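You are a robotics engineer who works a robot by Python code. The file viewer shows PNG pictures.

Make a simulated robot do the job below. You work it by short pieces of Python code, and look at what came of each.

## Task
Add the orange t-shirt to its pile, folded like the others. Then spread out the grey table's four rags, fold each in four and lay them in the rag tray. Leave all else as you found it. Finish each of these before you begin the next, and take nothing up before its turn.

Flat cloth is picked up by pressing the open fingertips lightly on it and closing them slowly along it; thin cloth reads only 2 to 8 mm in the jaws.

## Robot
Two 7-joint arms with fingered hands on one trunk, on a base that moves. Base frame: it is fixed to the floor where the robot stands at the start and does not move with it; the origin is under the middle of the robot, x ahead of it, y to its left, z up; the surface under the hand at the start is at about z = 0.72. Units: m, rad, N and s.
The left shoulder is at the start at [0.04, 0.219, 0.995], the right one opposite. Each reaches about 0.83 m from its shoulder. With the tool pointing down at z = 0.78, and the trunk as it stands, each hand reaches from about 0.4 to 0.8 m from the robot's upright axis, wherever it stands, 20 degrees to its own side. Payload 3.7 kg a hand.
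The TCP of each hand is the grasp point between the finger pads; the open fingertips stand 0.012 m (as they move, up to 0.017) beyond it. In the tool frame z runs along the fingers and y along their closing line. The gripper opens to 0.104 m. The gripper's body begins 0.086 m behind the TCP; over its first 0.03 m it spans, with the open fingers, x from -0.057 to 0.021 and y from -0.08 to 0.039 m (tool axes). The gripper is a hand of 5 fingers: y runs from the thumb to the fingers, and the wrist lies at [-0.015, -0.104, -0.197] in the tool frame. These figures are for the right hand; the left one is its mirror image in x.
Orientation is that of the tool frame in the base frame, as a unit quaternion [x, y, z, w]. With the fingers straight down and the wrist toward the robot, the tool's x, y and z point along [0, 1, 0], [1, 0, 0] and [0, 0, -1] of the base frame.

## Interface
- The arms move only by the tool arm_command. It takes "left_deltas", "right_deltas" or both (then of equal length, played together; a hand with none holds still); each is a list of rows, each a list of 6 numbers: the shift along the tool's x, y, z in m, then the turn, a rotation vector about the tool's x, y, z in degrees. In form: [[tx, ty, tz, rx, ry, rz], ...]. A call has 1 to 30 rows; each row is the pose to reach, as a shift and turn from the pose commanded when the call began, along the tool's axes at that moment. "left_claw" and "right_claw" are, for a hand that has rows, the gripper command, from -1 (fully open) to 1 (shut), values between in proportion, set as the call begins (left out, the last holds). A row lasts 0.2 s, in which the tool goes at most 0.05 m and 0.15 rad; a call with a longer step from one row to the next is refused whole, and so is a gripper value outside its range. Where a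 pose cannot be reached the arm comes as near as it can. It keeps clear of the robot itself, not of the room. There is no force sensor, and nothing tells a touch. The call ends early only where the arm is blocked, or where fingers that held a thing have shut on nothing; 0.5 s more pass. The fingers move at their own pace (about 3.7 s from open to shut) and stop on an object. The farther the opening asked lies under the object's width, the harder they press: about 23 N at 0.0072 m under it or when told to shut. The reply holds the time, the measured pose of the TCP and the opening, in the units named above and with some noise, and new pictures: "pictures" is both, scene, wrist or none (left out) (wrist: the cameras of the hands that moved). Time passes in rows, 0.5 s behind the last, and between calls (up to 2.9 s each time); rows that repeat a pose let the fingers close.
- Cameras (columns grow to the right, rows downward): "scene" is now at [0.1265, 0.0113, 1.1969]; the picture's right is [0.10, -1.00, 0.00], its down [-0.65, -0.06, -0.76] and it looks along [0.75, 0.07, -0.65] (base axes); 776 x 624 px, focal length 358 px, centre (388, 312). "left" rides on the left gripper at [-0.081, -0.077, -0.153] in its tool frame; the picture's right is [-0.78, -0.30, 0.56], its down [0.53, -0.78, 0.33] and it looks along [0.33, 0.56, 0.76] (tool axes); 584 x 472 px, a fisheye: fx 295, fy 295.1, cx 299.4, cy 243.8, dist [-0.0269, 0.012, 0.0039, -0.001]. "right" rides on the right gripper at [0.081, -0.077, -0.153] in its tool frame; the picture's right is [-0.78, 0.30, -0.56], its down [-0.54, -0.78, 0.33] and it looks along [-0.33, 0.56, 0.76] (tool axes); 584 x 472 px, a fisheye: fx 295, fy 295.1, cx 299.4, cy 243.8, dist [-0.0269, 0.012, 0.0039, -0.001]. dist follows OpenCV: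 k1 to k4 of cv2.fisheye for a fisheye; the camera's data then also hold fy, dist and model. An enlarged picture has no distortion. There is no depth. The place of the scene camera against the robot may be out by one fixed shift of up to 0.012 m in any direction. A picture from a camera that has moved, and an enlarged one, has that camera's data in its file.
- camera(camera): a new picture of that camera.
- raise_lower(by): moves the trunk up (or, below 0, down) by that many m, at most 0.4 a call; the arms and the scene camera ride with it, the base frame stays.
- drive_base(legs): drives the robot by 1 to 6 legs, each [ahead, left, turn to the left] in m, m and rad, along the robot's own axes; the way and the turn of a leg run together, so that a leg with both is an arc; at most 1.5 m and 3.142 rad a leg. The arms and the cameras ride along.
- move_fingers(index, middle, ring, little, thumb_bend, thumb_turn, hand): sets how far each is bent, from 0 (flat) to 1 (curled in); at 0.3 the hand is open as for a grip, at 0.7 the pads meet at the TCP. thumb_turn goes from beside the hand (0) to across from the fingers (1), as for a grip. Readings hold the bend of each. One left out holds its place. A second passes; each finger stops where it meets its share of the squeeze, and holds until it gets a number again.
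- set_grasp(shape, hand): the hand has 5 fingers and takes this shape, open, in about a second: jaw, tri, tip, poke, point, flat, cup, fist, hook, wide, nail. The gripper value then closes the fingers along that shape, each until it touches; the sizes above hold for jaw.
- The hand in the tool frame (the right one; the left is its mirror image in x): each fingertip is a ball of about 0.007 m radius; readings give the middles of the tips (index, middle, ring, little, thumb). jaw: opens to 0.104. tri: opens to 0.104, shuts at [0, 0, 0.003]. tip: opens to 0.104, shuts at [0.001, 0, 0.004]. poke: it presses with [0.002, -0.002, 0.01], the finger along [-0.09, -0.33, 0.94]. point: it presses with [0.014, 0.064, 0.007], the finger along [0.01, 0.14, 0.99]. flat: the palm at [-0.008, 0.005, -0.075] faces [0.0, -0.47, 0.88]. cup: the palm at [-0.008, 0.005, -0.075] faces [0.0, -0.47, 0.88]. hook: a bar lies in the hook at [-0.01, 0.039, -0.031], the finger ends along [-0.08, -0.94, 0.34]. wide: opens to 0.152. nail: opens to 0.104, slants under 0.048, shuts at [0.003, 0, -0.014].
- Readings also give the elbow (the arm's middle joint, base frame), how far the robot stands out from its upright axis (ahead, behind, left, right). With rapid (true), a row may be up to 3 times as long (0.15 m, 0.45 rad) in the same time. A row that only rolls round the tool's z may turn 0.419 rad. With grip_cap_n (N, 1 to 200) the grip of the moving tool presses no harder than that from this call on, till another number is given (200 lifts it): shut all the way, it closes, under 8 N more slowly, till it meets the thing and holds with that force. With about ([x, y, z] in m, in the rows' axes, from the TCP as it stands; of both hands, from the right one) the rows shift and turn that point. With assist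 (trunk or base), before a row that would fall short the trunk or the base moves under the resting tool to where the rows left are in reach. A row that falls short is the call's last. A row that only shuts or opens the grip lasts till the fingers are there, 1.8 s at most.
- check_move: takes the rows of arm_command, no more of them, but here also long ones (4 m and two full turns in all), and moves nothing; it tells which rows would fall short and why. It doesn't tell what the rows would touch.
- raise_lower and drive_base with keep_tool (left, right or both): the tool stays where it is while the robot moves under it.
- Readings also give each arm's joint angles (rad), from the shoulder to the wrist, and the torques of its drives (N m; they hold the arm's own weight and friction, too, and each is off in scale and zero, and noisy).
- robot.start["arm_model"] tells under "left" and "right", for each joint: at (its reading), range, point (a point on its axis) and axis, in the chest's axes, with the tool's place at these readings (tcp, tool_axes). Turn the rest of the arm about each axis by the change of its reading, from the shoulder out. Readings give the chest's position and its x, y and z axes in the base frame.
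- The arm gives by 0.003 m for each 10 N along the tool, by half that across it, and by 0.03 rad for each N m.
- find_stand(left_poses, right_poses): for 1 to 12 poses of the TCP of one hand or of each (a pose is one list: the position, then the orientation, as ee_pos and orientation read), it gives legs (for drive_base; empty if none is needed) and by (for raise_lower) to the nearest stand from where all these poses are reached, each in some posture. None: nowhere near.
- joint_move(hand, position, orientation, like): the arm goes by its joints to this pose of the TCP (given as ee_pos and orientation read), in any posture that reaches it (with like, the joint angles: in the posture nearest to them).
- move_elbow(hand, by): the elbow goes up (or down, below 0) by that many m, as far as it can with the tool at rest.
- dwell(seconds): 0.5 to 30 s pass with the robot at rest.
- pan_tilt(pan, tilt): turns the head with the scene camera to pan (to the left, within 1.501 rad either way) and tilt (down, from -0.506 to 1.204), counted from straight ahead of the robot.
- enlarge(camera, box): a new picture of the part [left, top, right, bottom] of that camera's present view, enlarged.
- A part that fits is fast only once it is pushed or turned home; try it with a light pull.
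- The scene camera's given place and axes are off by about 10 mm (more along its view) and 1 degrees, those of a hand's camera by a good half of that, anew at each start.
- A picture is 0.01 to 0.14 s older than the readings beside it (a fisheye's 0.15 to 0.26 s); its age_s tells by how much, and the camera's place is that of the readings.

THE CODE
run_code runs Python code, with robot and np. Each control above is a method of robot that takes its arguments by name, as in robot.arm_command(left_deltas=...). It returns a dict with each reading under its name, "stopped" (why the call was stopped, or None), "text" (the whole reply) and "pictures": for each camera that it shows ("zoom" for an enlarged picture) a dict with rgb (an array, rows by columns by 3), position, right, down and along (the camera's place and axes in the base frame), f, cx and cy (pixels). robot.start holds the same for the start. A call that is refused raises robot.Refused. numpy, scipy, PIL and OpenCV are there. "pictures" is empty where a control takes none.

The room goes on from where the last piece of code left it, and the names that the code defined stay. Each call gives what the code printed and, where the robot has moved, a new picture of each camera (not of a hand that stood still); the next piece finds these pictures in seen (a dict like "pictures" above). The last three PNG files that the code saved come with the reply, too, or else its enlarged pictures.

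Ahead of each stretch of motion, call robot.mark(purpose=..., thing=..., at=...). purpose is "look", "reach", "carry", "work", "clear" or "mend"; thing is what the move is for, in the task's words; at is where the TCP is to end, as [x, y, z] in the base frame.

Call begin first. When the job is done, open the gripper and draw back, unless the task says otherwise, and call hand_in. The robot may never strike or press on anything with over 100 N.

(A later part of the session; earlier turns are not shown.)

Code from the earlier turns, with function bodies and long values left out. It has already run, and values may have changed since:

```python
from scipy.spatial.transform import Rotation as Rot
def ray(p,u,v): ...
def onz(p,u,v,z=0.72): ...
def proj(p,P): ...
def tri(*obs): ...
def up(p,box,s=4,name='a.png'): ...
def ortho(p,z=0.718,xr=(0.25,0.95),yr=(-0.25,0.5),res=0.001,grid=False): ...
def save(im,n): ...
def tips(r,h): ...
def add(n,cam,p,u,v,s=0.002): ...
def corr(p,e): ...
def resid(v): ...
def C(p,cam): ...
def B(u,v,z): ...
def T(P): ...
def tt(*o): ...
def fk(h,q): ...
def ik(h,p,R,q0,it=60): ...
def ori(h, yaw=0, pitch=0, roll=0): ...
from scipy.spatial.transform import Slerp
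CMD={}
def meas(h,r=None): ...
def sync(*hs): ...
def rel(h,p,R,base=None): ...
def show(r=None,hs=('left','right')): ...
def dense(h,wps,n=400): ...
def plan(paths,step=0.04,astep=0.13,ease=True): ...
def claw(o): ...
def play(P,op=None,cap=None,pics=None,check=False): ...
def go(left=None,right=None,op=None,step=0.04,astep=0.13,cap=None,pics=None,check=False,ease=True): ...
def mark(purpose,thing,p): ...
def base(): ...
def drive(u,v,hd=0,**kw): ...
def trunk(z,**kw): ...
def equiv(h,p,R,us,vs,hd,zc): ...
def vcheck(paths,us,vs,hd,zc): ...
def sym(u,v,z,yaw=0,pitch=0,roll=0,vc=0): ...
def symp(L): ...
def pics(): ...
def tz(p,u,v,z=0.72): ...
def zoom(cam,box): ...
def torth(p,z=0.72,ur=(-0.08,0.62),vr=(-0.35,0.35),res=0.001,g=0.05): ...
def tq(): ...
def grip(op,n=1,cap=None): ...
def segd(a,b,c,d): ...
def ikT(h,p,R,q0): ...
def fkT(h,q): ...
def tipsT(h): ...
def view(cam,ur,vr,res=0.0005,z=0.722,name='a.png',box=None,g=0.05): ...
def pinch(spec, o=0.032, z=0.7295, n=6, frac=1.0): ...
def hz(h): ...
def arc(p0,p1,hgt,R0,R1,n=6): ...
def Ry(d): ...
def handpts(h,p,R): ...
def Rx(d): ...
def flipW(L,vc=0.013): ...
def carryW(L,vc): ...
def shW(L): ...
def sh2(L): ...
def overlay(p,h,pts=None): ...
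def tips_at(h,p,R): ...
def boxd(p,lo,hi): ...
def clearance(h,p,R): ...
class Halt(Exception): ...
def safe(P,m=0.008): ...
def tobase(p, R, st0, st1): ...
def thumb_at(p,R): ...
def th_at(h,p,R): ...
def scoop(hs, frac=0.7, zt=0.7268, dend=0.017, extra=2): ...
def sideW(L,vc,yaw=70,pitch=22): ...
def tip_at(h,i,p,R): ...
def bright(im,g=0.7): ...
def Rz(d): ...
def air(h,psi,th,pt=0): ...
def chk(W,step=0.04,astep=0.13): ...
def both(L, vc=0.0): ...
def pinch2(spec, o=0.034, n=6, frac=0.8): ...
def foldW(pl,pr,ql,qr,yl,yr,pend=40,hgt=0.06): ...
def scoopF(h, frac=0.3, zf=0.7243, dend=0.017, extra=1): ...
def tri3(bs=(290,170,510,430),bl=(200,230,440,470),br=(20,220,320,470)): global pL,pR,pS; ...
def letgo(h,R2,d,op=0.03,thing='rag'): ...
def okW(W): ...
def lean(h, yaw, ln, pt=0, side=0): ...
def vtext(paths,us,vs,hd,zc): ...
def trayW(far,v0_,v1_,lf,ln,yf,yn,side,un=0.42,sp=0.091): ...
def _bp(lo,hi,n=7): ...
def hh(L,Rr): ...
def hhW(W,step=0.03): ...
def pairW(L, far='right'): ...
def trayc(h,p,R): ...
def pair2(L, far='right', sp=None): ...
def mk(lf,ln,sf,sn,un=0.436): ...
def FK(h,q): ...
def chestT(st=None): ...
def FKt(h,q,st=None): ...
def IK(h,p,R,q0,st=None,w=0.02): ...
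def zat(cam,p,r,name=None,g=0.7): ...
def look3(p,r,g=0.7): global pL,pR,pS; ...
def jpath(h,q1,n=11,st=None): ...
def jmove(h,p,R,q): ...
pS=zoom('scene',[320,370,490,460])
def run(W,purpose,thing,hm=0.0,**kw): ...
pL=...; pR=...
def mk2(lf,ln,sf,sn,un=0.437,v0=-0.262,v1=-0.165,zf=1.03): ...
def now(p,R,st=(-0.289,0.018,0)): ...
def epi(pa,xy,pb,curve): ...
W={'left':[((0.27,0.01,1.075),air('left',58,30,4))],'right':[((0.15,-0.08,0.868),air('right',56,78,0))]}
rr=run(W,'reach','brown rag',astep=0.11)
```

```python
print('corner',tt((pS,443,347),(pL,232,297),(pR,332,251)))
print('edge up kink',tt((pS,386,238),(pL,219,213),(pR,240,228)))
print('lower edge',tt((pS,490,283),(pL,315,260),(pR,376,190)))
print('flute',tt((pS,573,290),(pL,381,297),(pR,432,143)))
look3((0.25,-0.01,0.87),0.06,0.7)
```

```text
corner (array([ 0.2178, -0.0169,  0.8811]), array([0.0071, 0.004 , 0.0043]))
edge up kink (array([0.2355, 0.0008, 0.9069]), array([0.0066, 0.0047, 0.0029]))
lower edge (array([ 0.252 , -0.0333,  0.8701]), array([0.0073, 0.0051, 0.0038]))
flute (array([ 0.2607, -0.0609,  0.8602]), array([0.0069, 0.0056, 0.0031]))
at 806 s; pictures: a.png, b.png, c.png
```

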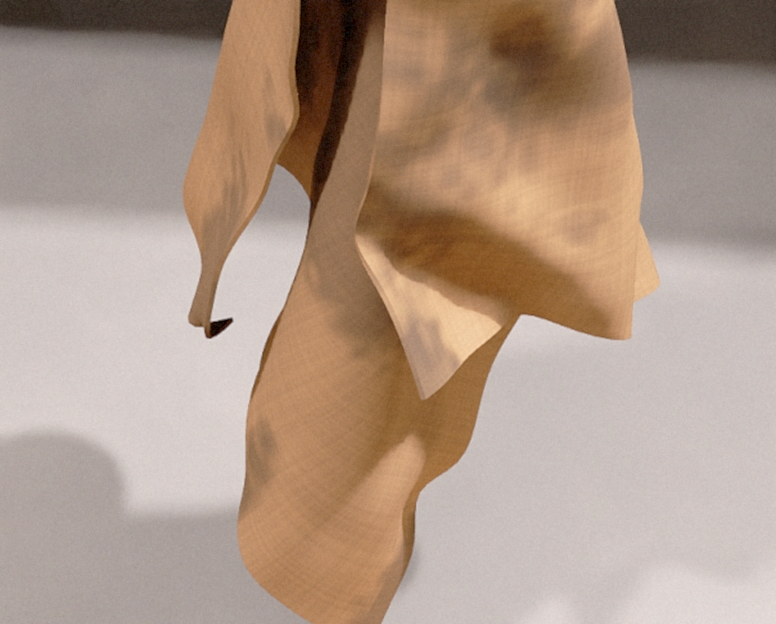

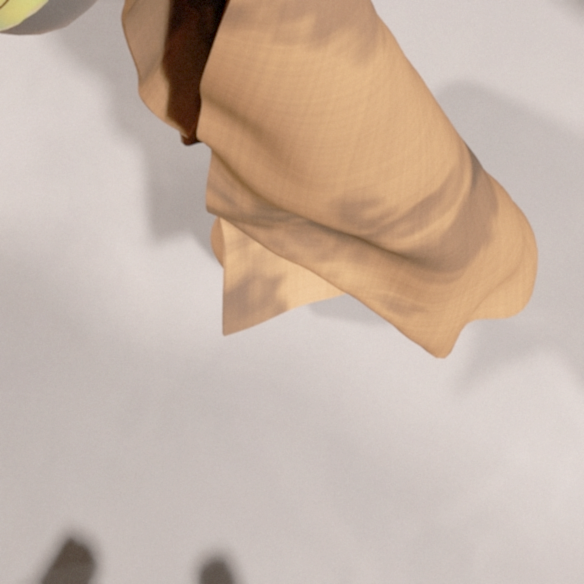

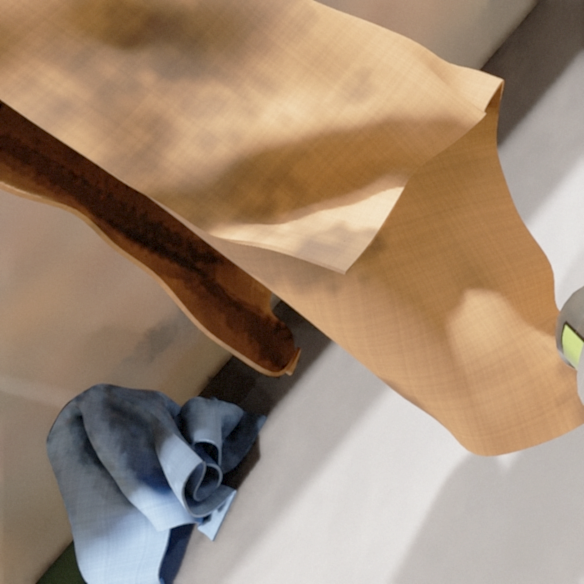

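```python
c0,e=tt((pS,424,401),(pL,223,335),(pR,345,274));print('corner',c0,e)
c1,e=tt((pS,356,238),(pL,208,209),(pR,202,232));print('edge up kink',c1,e)
c2,e=tt((pS,521,315),(pL,349,294),(pR,406,183));print('lower edge',c2,e)
c3,e=tt((pS,631,338),(pL,443,357),(pR,486,114));print('flute',c3,e)
e1=(c1-c0)/np.linalg.norm(c1-c0);e2=(c2-c0)/np.linalg.norm(c2-c0);b=(e1+e2)/np.linalg.norm(e1+e2);n=np.cross(e1,e2);n/=np.linalg.norm(n)
print(e1,e2,b,n,np.degrees(np.arccos(e1@e2)))
```

```text
corner [ 0.2226 -0.0143  0.8761] [0.0027 0.0031 0.0016]
edge up kink [0.2413 0.0025 0.9053] [0.0035 0.0048 0.0025]
lower edge [ 0.2546 -0.0347  0.8676] [0.0039 0.0049 0.0012]
flute [ 0.2606 -0.0623  0.8582] [0.0027 0.0043 0.0024]
[0.4853 0.4362 0.7577] [ 0.8228 -0.5245 -0.219 ] [ 0.9229 -0.0623  0.3801] [ 0.3019  0.7297 -0.6135] 89.73735237457268
at 806 s; pictures: none, as the robot has not moved
```

```python
def rollz(R,a): return R@Rot.from_euler('z',a,degrees=True).as_matrix()
Rg=rollz(air('right',76,84,0),-22);print(np.round(Rg,2))
G=np.array([0.2445,-0.0175,0.8815])
W={'right':[(G-0.045*Rg[:,2]+[0,-0.006,-0.004],Rg),(G,Rg)]}
chk(W)
```

```text
[[ 0.    0.26  0.96]
 [ 0.39 -0.89  0.24]
 [ 0.92  0.37 -0.1 ]]
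6 True every row is in reach | right
at 806 s; pictures: scene
```

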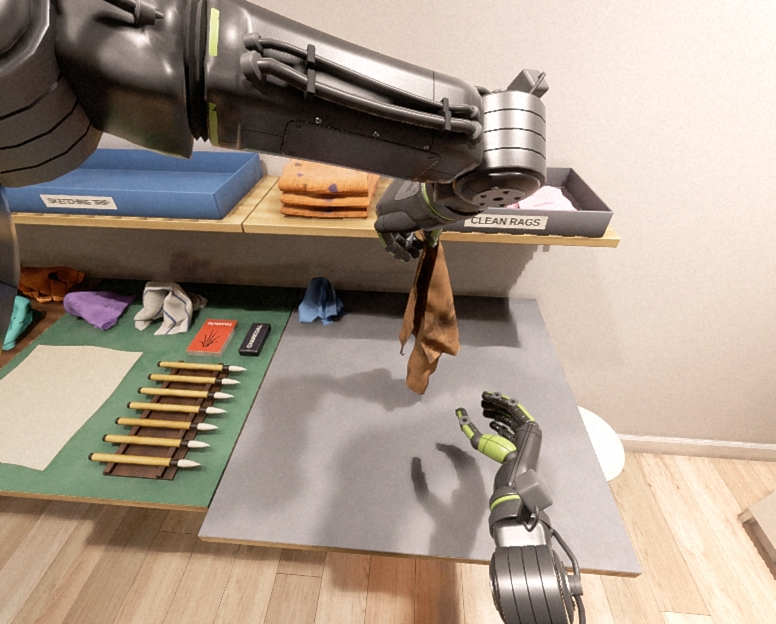

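```python
rr=run(W,'reach','brown rag',op={'right':0.027},step=0.025,astep=0.11)
print(tipsT('right'),rr['right_joint angles'],T(np.array(rr['right_elbow'])))
look3((0.24,-0.015,0.88),0.055,0.7)
```

```text
[[ 0.2537 -0.032   0.8945]
 [ 0.2548 -0.0387  0.8796]
 [ 0.2517 -0.0475  0.8644]
 [ 0.2397 -0.0574  0.8525]
 [ 0.2434  0.0025  0.8743]] [0.389, 0.14, -1.051, 1.677, -1.285, -1.415, 2.616] [-0.1173 -0.2313  0.817 ]
at 810 s; pictures: scene, right, a.png, b.png, c.png
```

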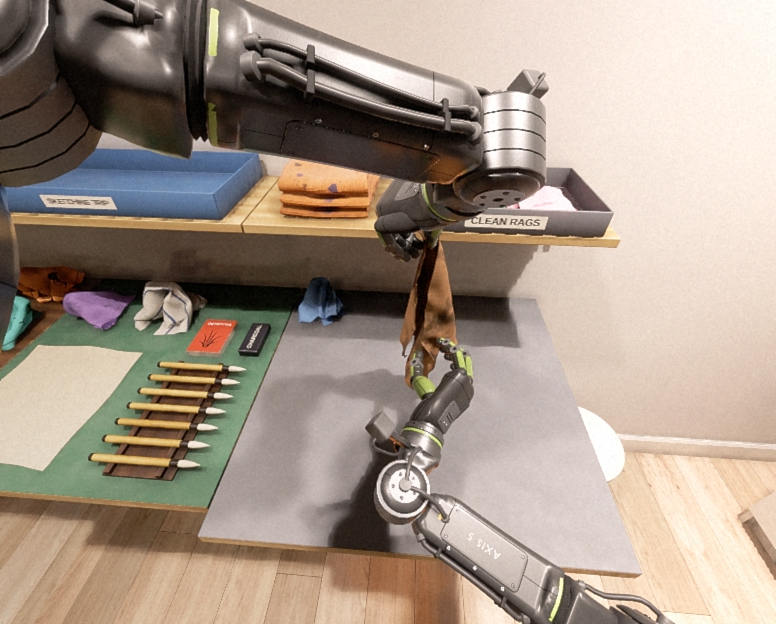

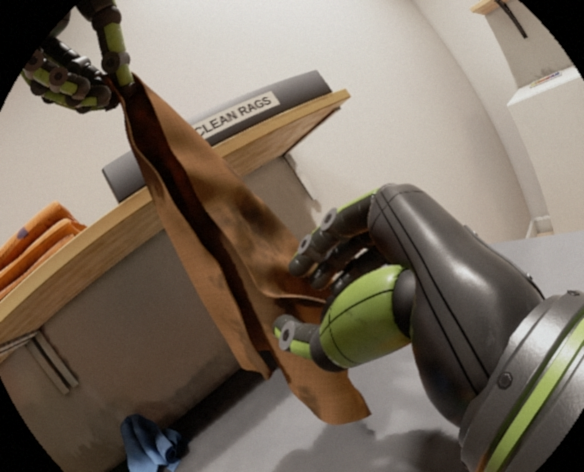

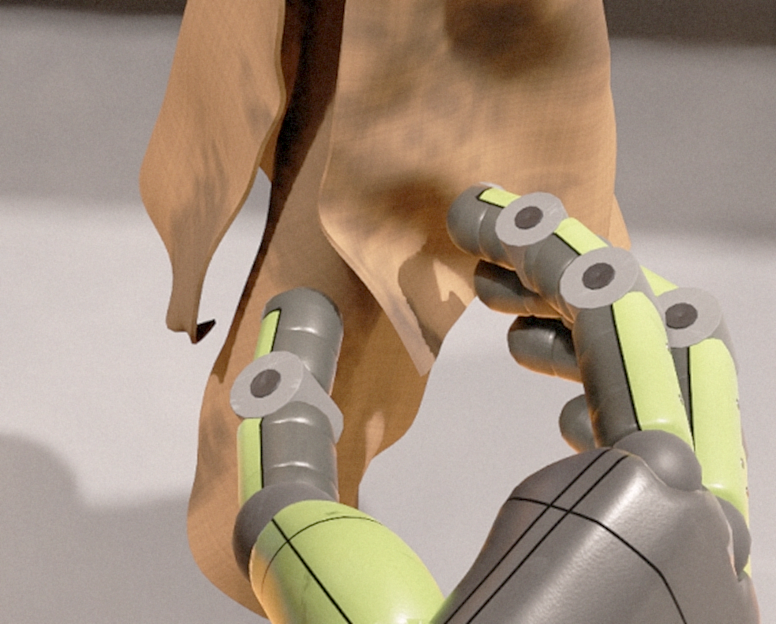

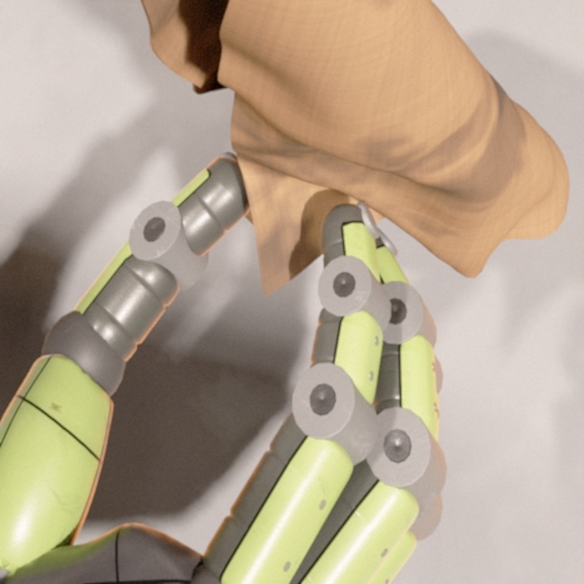

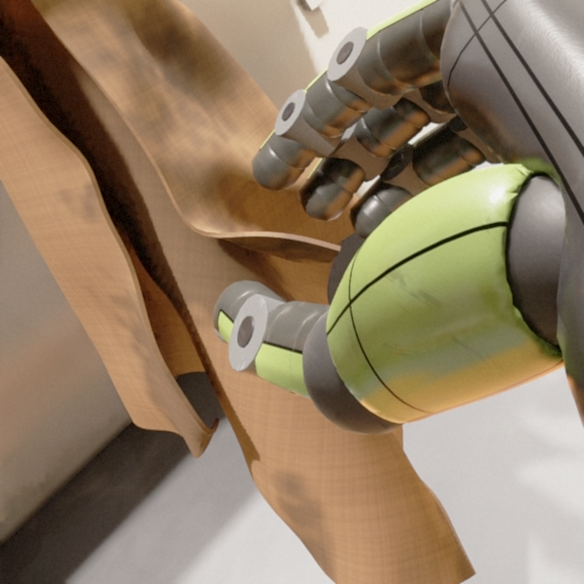

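```python
c0,e=tt((pS,428,375),(pL,267,294));print(c0,e,(c0-G)@Rg)
print('thumb',tt((pS,303,325),(pL,225,183)),'idx',tt((pS,478,222),(pL,346,225)))
```

```text
[ 0.2291 -0.0198  0.8765] [0.0025 0.0025] [-0.0055 -0.0039 -0.0148]
thumb (array([0.241 , 0.0058, 0.8768]), array([0.0034, 0.0034])) idx (array([ 0.2538, -0.0279,  0.8957]), array([0.0033, 0.0033]))
at 810 s; pictures: none, as the robot has not moved
```

```python
P={'right':[(G+Rg[:,2]*d,Rg) for d in (0.001,0.003,0.004,0.004,0.004,0.004)]}
rr=play(P,{'right':0},cap=10)
print(np.array(rr['right_fingertips'])[[0,1,4],1])
look3((0.24,-0.015,0.88),0.055,0.7)
```

```text
[ 0.0033  0.0003 -0.0067]
at 815 s; pictures: scene, right, a.png, b.png, c.png
```

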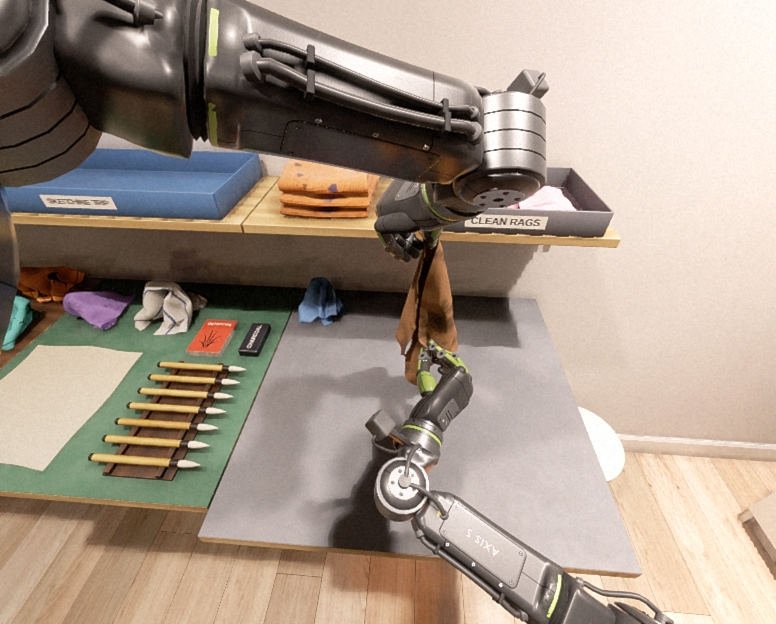

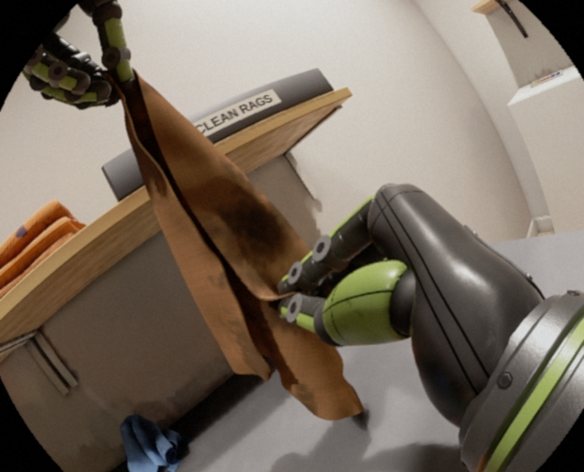

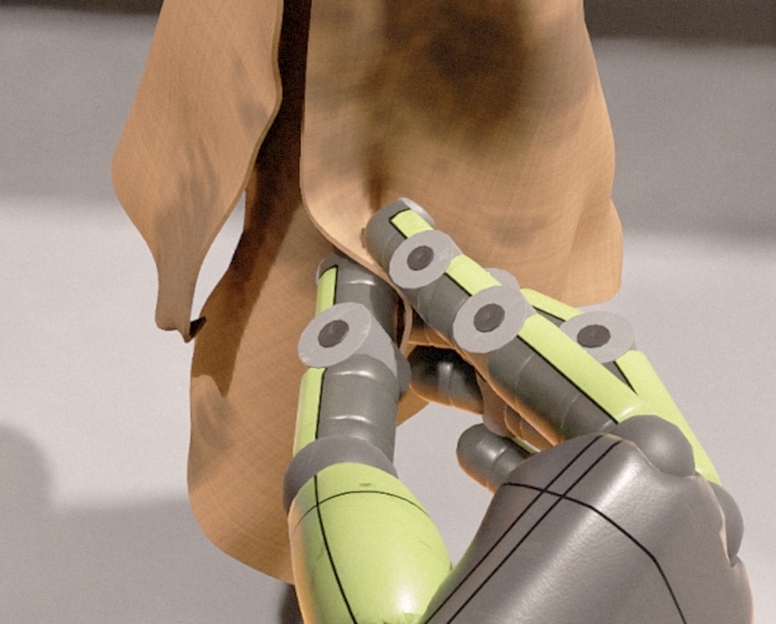

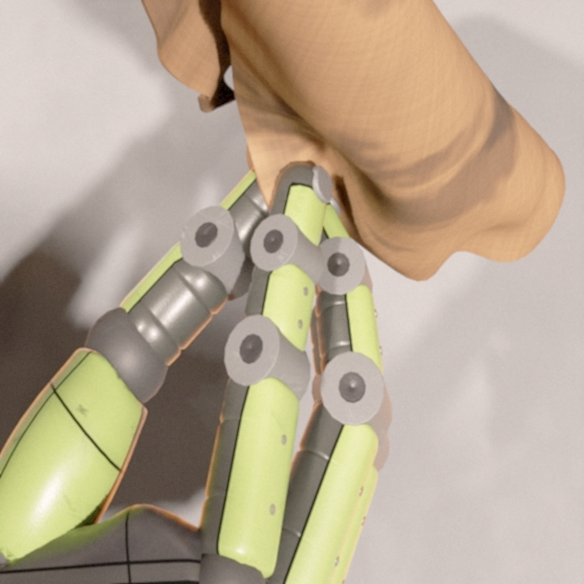

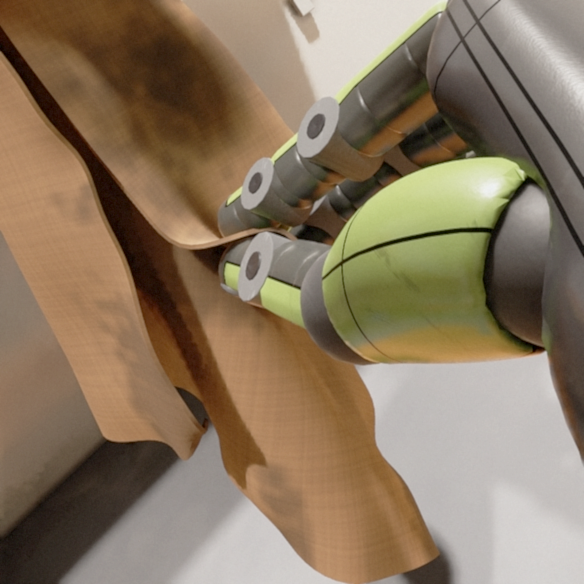

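```python
VC=0.01
Wl=both([(0.15,.096,1.0,-10,20,10)],VC)
W={'left':[((0.215,0.06,1.05),air('left',22,26,7))]+Wl['left'],
   'right':[((0.205,-0.06,0.925),air('right',36,58,3))]+Wl['right']}
print(hhW(W));chk(W)
P=plan(W,0.03,0.12);print(np.round([np.linalg.norm(a[0]-b[0]) for a,b in zip(P['left'],P['right'])],3))
```

```text
[0.131 0.108 0.087 0.084 0.09  0.089 0.095 0.093 0.088 0.085 0.085 0.087
 0.091 0.097 0.1  ]
14 True every row is in reach | left 
[0.194 0.188 0.183 0.18  0.177 0.175 0.173 0.172 0.173 0.174 0.177 0.18
 0.184 0.189 0.192]
at 815 s; pictures: scene
```

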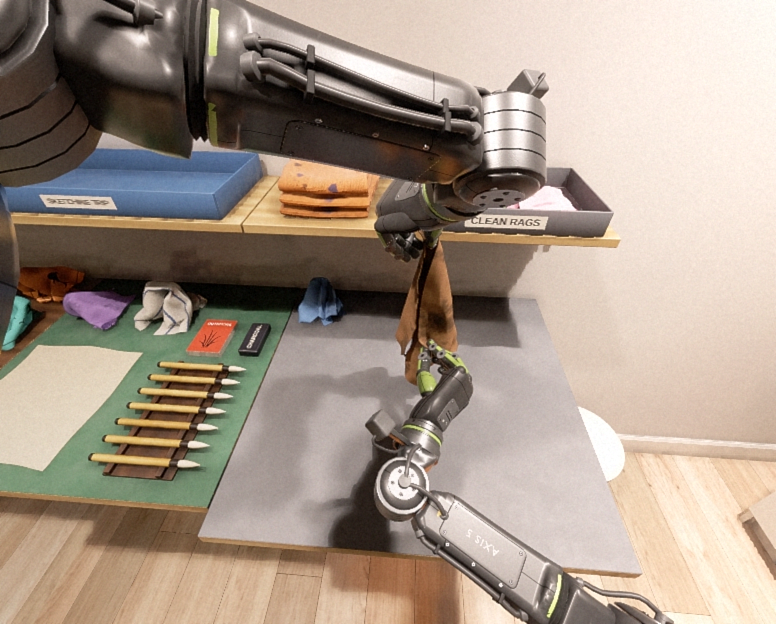

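```python
rr=run(W,'work','brown rag',step=0.03,astep=0.12)
for h in ('left','right'): print(np.array(rr[h+'_fingertips'])[[0,1,4],1],rr[h+'_joint angles'])
look3((0.15,0.01,0.89),0.15,0.7)
```

```text
[ 0.0024  0.0041 -0.0067] [2.295, 0.867, -2.168, 2.316, 1.042, -0.778, 1.721]
[ 0.0041  0.0003 -0.006 ] [1.044, 0.796, -0.724, 2.328, 0.951, -1.513, 1.185]
at 819 s; pictures: scene, right, left, a.png, b.png, c.png
```

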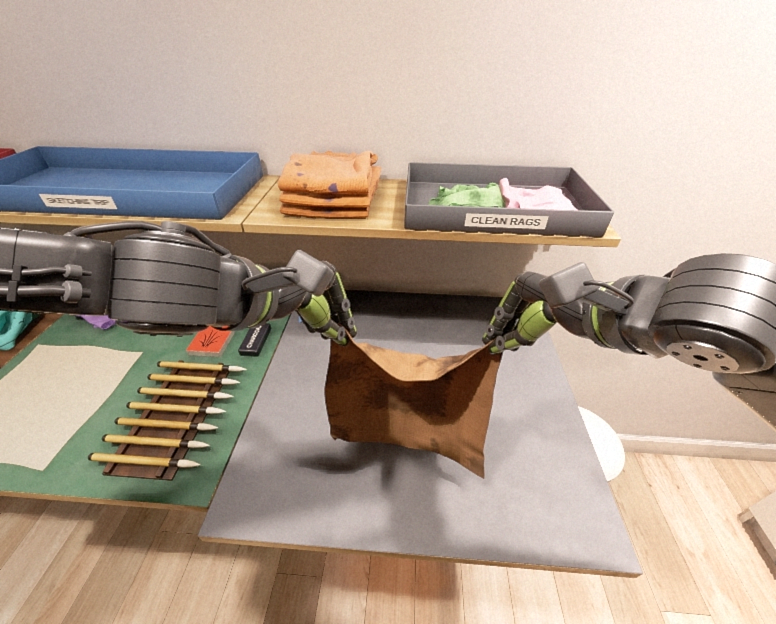

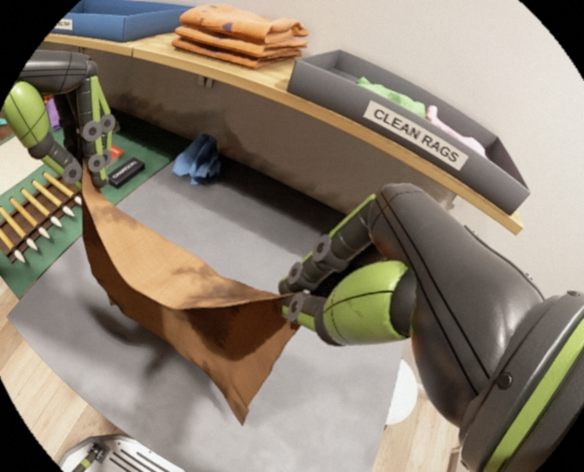

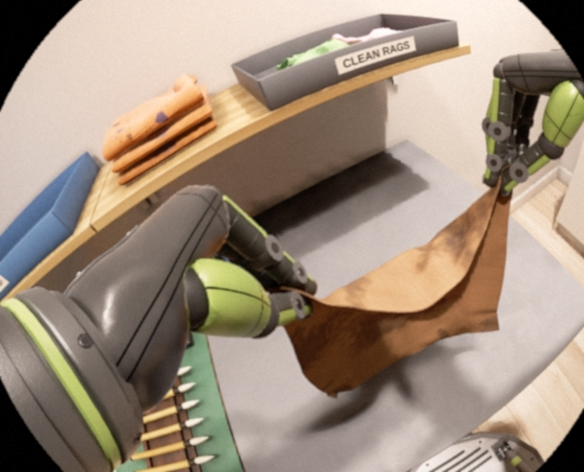

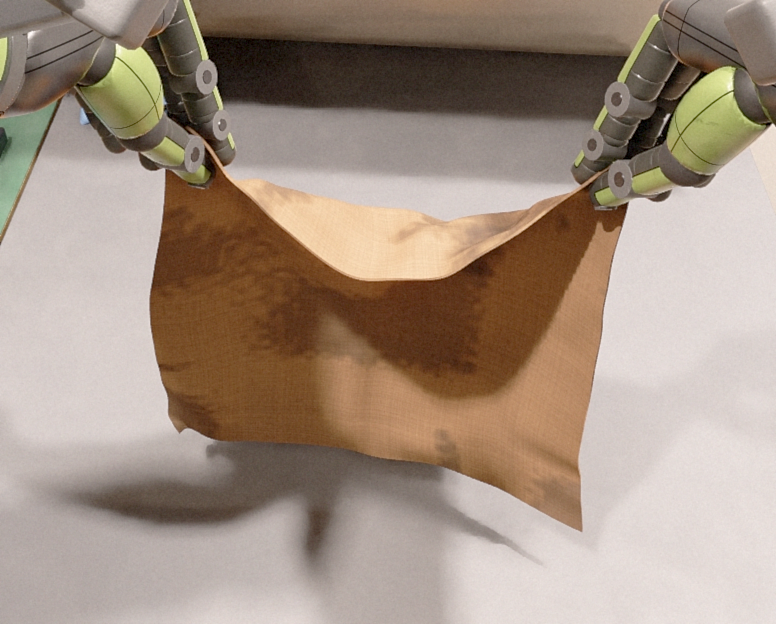

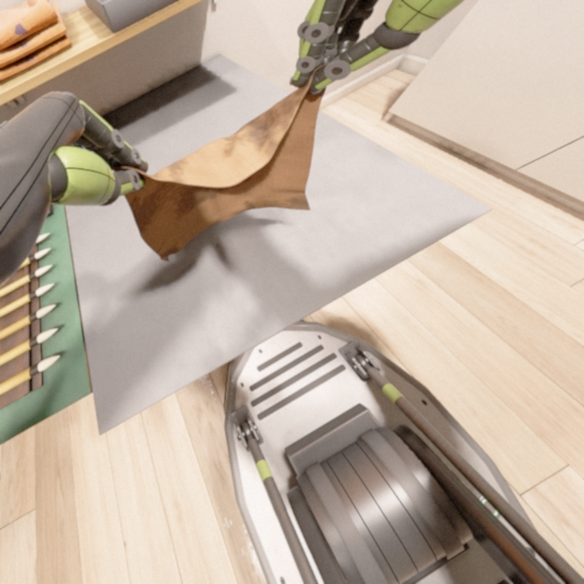

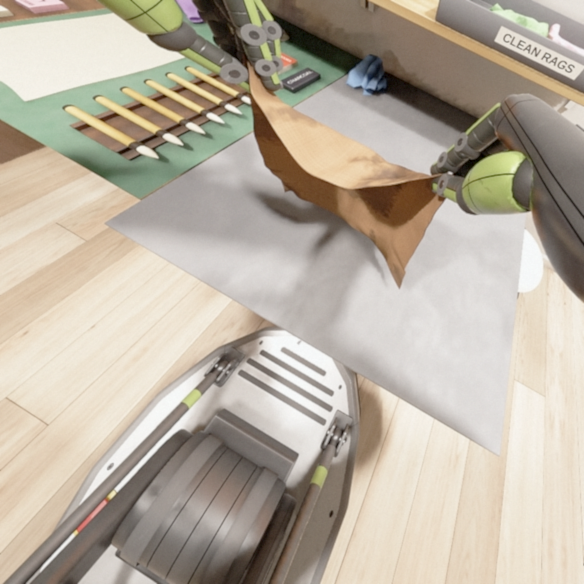

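```python
cL=[(143,174),(175,184),(220,188),(245,182),(268,162),(285,130),(305,95)]
pts=[CMD['left'][0]]
for xy in [(235,183),(290,232),(350,277),(440,279),(490,252),(540,218)]:
    r=epi(pS,xy,pL,cL);print(xy,r);pts.append(r[0])
pts.append(CMD['right'][0]);pts=np.array(pts);print(np.linalg.norm(np.diff(pts,axis=0),axis=1).sum())
print('BR',tt((pS,582,531),(pL,309,209),(pR,401,288)))
bl,e=tt((pS,180,433),(pL,165,259));print('BL',bl,e)
look3(bl,0.05,0.7)
```

```text
(235, 183) (array([0.1087, 0.0808, 1.0266]), np.float64(0.0002), array([178., 184.]))
(290, 232) (array([0.1051, 0.0576, 1.0025]), np.float64(0.0001), array([214., 187.]))
(350, 277) (array([0.1138, 0.0314, 0.9637]), np.float64(0.0001), array([234., 185.]))
(440, 279) (array([ 0.1197, -0.0108,  0.9598]), np.float64(0.0005), array([269., 160.]))
(490, 252) (array([ 0.1313, -0.0335,  0.9666]), np.float64(0.0001), array([281., 137.]))
(540, 218) (array([ 0.141 , -0.0554,  0.9813]), np.float64(0.0002), array([296., 110.]))
0.2707245957790613
BR (array([ 0.1006, -0.1086,  0.7558]), array([0.0042, 0.0042, 0.0029]))
BL [0.1262 0.1313 0.7945] [0.0036 0.0036]
at 821 s; pictures: a.png, b.png, c.png
```

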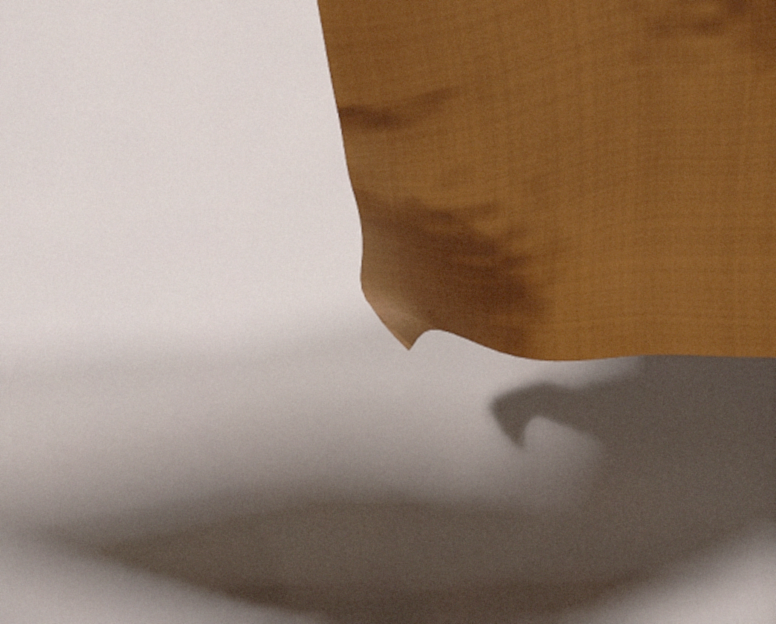

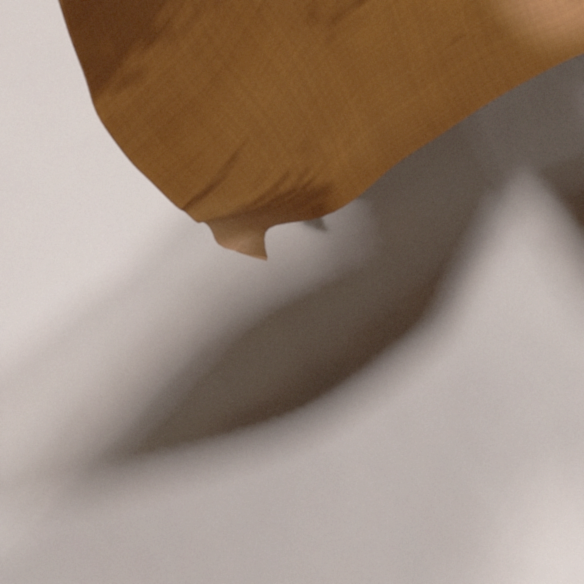

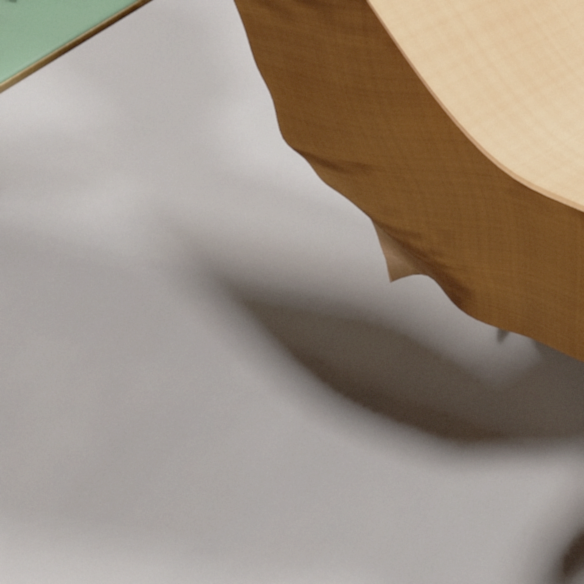

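```python
print('tip',tt((pS,409,350),(pL,266,260),(pR,390,282)))
cL=[(266,260),(267,230),(300,220),(330,215),(360,197),(400,160),(480,108),(584,55)]
cR=[(390,282),(420,273),(440,283),(460,312),(500,328),(584,360)]
for xy in [(432,329),(480,345),(540,360),(650,356),(770,357)]: print(xy,epi(pS,xy,pR,cR))
cR2=[(390,282),(383,245),(370,218),(325,182),(283,140),(272,95),(236,0)]
for xy in [(362,288),(361,220),(343,130),(320,10)]: print(xy,epi(pS,xy,pR,cR2))
```

```text
tip (array([0.134 , 0.1339, 0.7673]), array([0.0023, 0.0033, 0.0013]))
(432, 329) (array([0.1414, 0.1295, 0.7651]), np.float64(0.0005), array([420., 273.]))
(480, 345) (array([0.1411, 0.1211, 0.7618]), np.float64(0.0001), array([444., 289.]))
(540, 360) (array([0.1363, 0.1092, 0.7671]), np.float64(0.0001), array([460., 312.]))
(650, 356) (array([0.1395, 0.0896, 0.7649]), np.float64(0.0002), array([524., 337.]))
(770, 357) (array([0.1409, 0.0686, 0.7665]), np.float64(0.0008), array([584., 360.]))
(362, 288) (array([0.1419, 0.1415, 0.7771]), np.float64(0.0002), array([378., 235.]))
(361, 220) (array([0.1393, 0.1385, 0.8036]), np.float64(0.0002), array([354., 205.]))
(343, 130) (array([0.134 , 0.1369, 0.8392]), np.float64(0.0002), array([301., 158.]))
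(320, 10) (array([0.1369, 0.1382, 0.8679]), np.float64(0.0004), array([269.,  88.]))
at 821 s; pictures: none, as the robot has not moved
```

```python
W=both([(0.118,.1055,0.985,-10,16,8)],VC)
chk(W)
rr=run(W,'work','brown rag',step=0.015,astep=0.1)
for h in ('left','right'): print(np.array(rr[h+'_fingertips'])[[0,1,4],1],rr[h+'_joint angles'])
pS=zat('scene',(0.12,0.01,0.92),0.15,'a.png')
```

```text
1 True every row is in reach | left 
[ 0.0024  0.0041 -0.0067] [2.316, 0.885, -2.176, 2.417, 1.037, -0.867, 1.724]
[ 0.0041  0.0003 -0.006 ] [1.035, 0.831, -0.738, 2.429, 0.96, -1.587, 1.216]
at 822 s; pictures: scene, right, left, a.png
```

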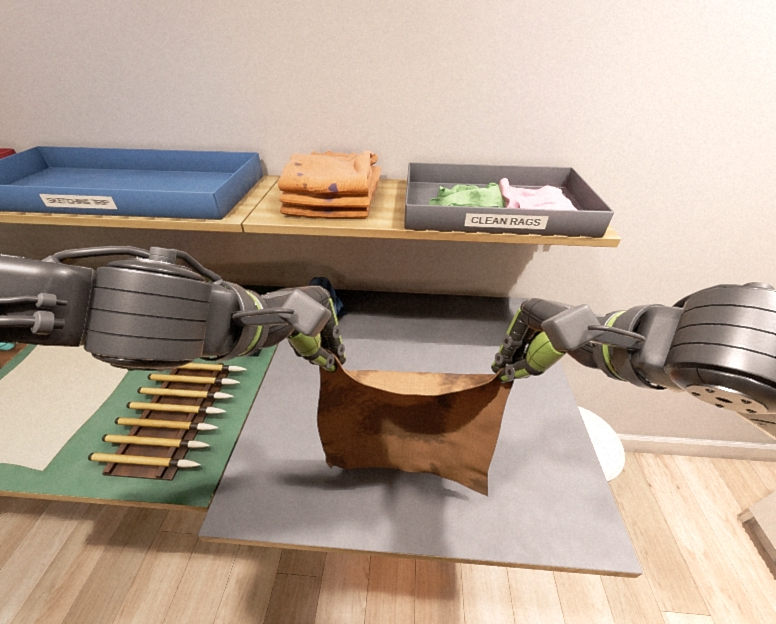

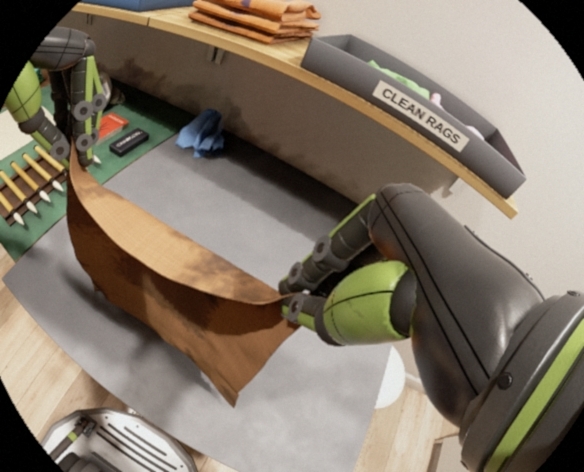

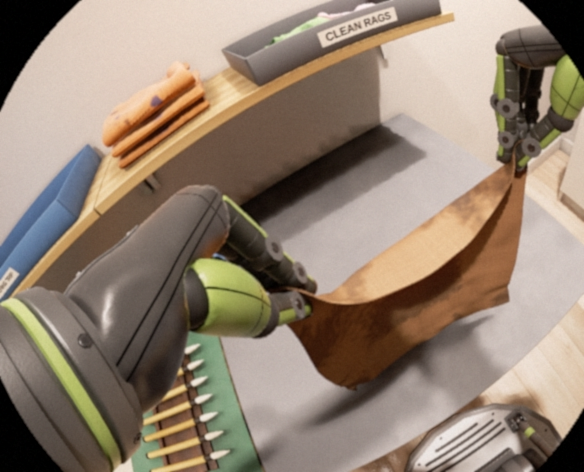

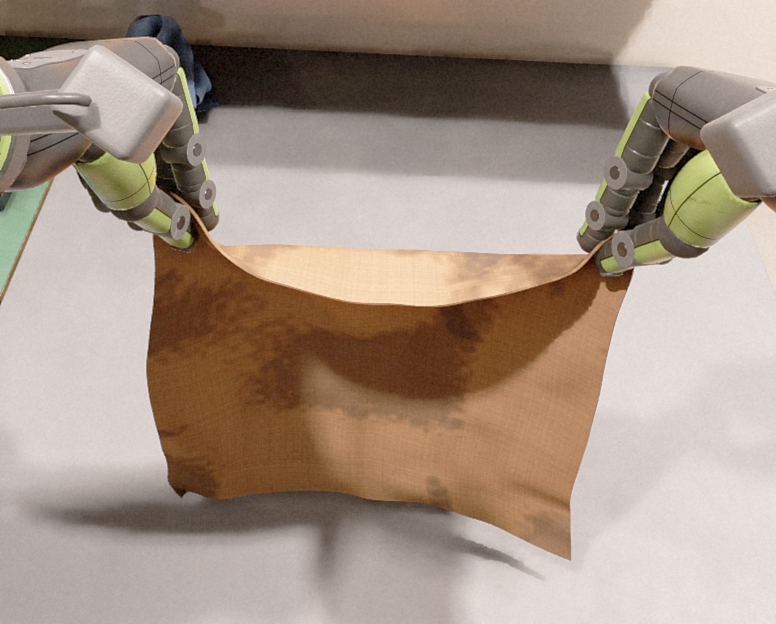

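```python
def layW(pe,pse,ue=0.37):
    return both([(0.138,.1045,0.95,-9,15,7),(0.195,.104,0.897,-6,14,5),(0.268,.104,0.832,-2,12,3),(0.333,.104,0.772,pse,9,pe+1),(ue,.104,0.742,pse,8,pe)],VC)
for pe,pse in ((0,2),(-4,2),(3,0)):
    W=layW(pe,pse);P=plan(W,0.03,0.12)
    print(pe,pse,safe(P,0.004),hhW(W).min());chk(W)
    for h in P: print(h,clearance(h,*P[h][-1]))
```

```text
0 2 True 0.006
9 True every row is in reach | left 
left {'shelf': np.float64(0.07555742493919179), 'tray': np.float64(0.11666520316498993), 'table': np.float64(0.11850127345312682), 'wall': np.float64(0.2096320667524677)}
right {'shelf': np.float64(0.07555742493919179), 'tray': np.float64(0.08539347445742287), 'table': np.float64(0.11850127345312682), 'wall': np.float64(0.2096320667524677)}
-4 2 True 0.008
9 True every row is in reach | left 
left {'shelf': np.float64(0.060138604099455026), 'tray': np.float64(0.10635484532717893), 'table': np.float64(0.1226415427375304), 'wall': np.float64(0.20344056985818842)}
right {'shelf': np.float64(0.060138604099455026), 'tray': np.float64(0.07014971909010906), 'table': np.float64(0.1226415427375304), 'wall': np.float64(0.20344056985818842)}
3 0 True 0.01
9 True every row is in reach | left 
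left {'shelf': np.float64(0.08597421199234062), 'tray': np.float64(0.12636546794130618), 'table': np.float64(0.1149357591867675), 'wall': np.float64(0.21476505467168194)}
right {'shelf': np.float64(0.08597421199234062), 'tray': np.float64(0.09580969977892886), 'table': np.float64(0.1149357591867675), 'wall': np.float64(0.21476505467168194)}
at 825 s; pictures: scene
```

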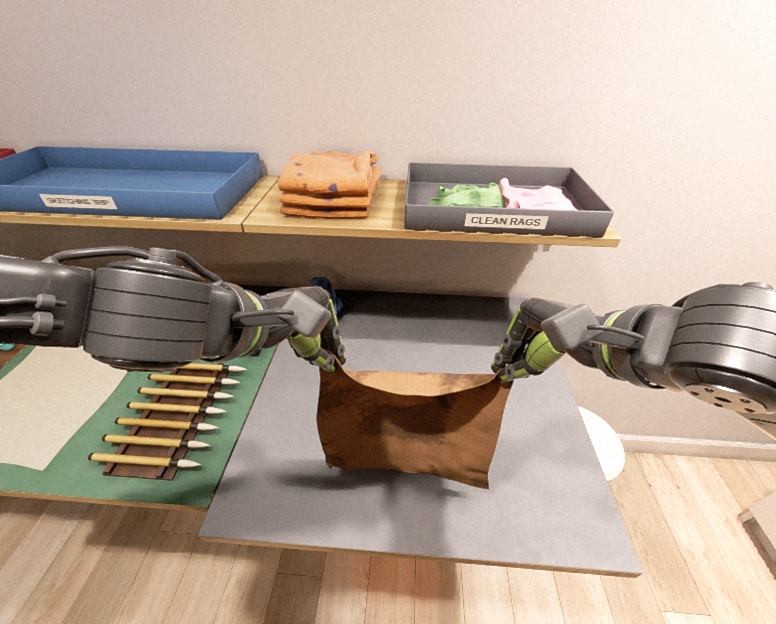

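```python
W=both([(0.138,.1045,0.95,-9,16,7),(0.195,.104,0.897,-7,16,4),(0.268,.104,0.832,-4,16,1),(0.333,.104,0.772,-2,15,-3),(0.368,.104,0.743,-2,15,-5)],VC)
print(hhW(W).min())
rr=run(W,'work','brown rag',step=0.03,astep=0.12,hm=0.025)
for h in ('left','right'): print(np.array(rr[h+'_fingertips'])[[0,1,4],1],rr[h+'_joint angles'])
pS=zat('scene',(0.26,0.01,0.73),0.16,'a.png')
```

```text
0.063
[ 0.0024  0.0041 -0.0067] [1.491, 0.335, -2.07, 1.0, 1.566, -0.497, 0.843]
[ 0.0041  0.0003 -0.006 ] [1.007, 0.337, -0.977, 1.002, 0.873, -0.958, 0.562]
at 829 s; pictures: scene, right, left, a.png
```

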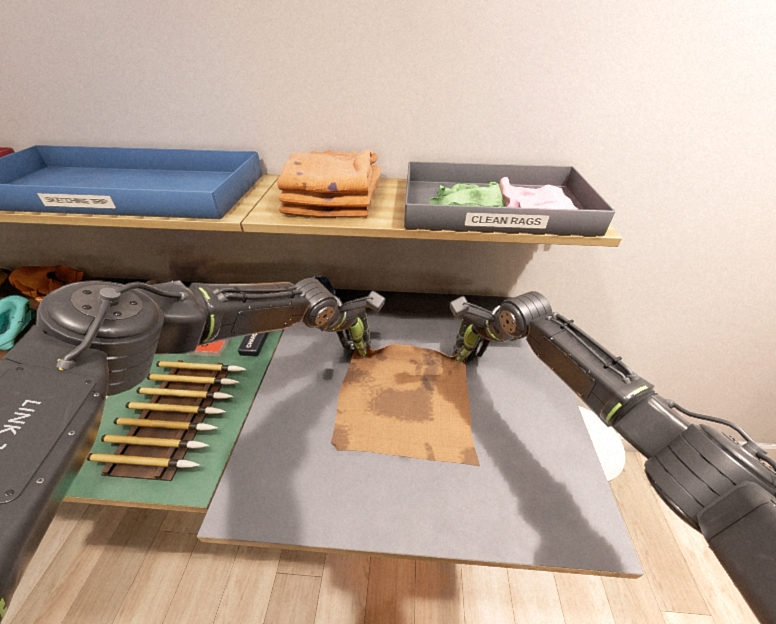

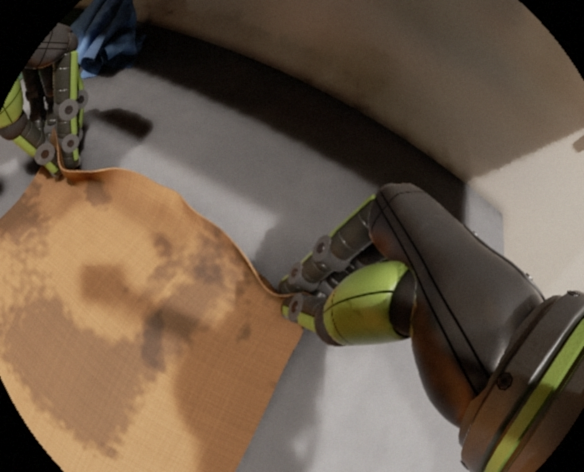

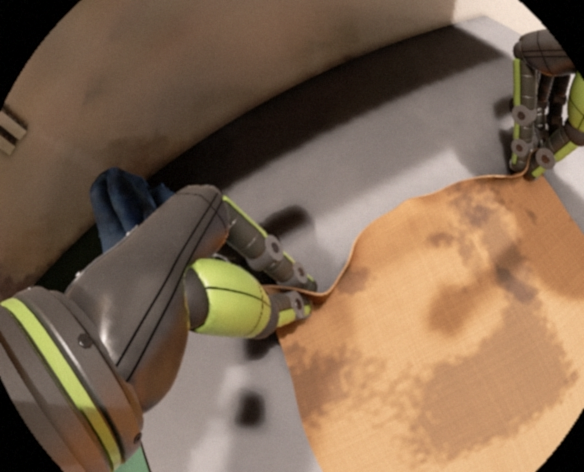

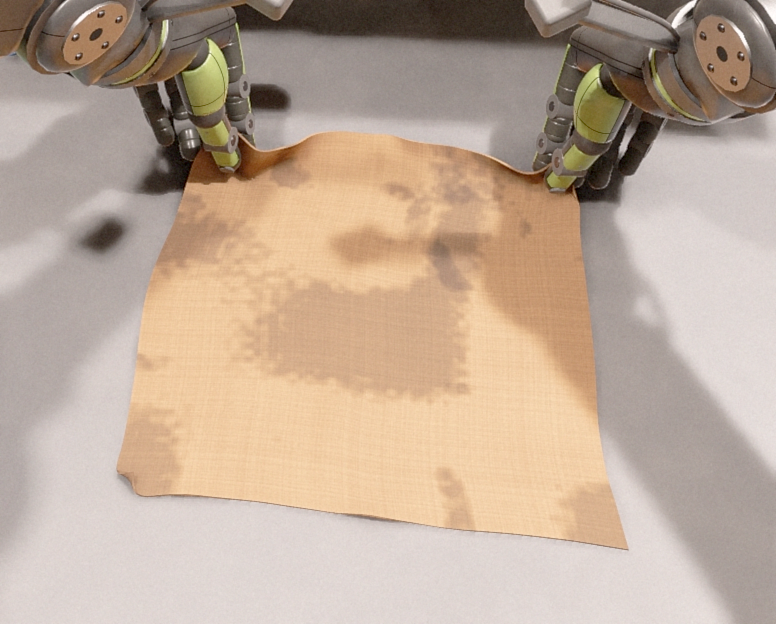

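```python
P={}
for h,s in (('left',1),('right',-1)):
    p,R=CMD[h];R2=air(h,-2,15,-2)
    sl=Slerp([0,1],Rot.from_matrix([R,R2]))
    rows=[(0.001,0,-0.002),(0.005,0,-0.003),(0.012,0.001,-0.004),(0.022,0.002,-0.004),(0.033,0.004,-0.004),(0.043,0.007,-0.002),(0.047,0.009,0.008),(0.04,0.011,0.026)]
    P[h]=[(p+[a,s*b,c],sl(min(1,i/7)).as_matrix()) for i,(a,b,c) in enumerate(rows)]
print(safe(P,0.004));r=play(P,check=True)
if 'every row' in r['text']:
    mark('clear','brown rag',P['right'][-1][0]);rr=play(P,{'left':0.03,'right':0.03})
    pS=zat('scene',(0.27,0.01,0.73),0.16,'a.png')
```

```text
True
8 rows: every row is in reach
left fingertips at the last pose, as now bent (base frame): [[0.731, 0.201, 0.767], [0.736, 0.217, 0.761], [0.733, 0.236, 0.762], [0.739, 0.253, 0.769], [0.723, 0.212, 0.765]]
right fingertips at the last pose, as now bent (base frame): [[0.711, -0.012, 0.766], [0.706, -0.03, 0.763], [0.704, -0.047, 0.762], [0.706, -0.064, 0.77], [0.701, -0.018, 0.766]]
at 835 s; pictures: scene, right, left, a.png
```

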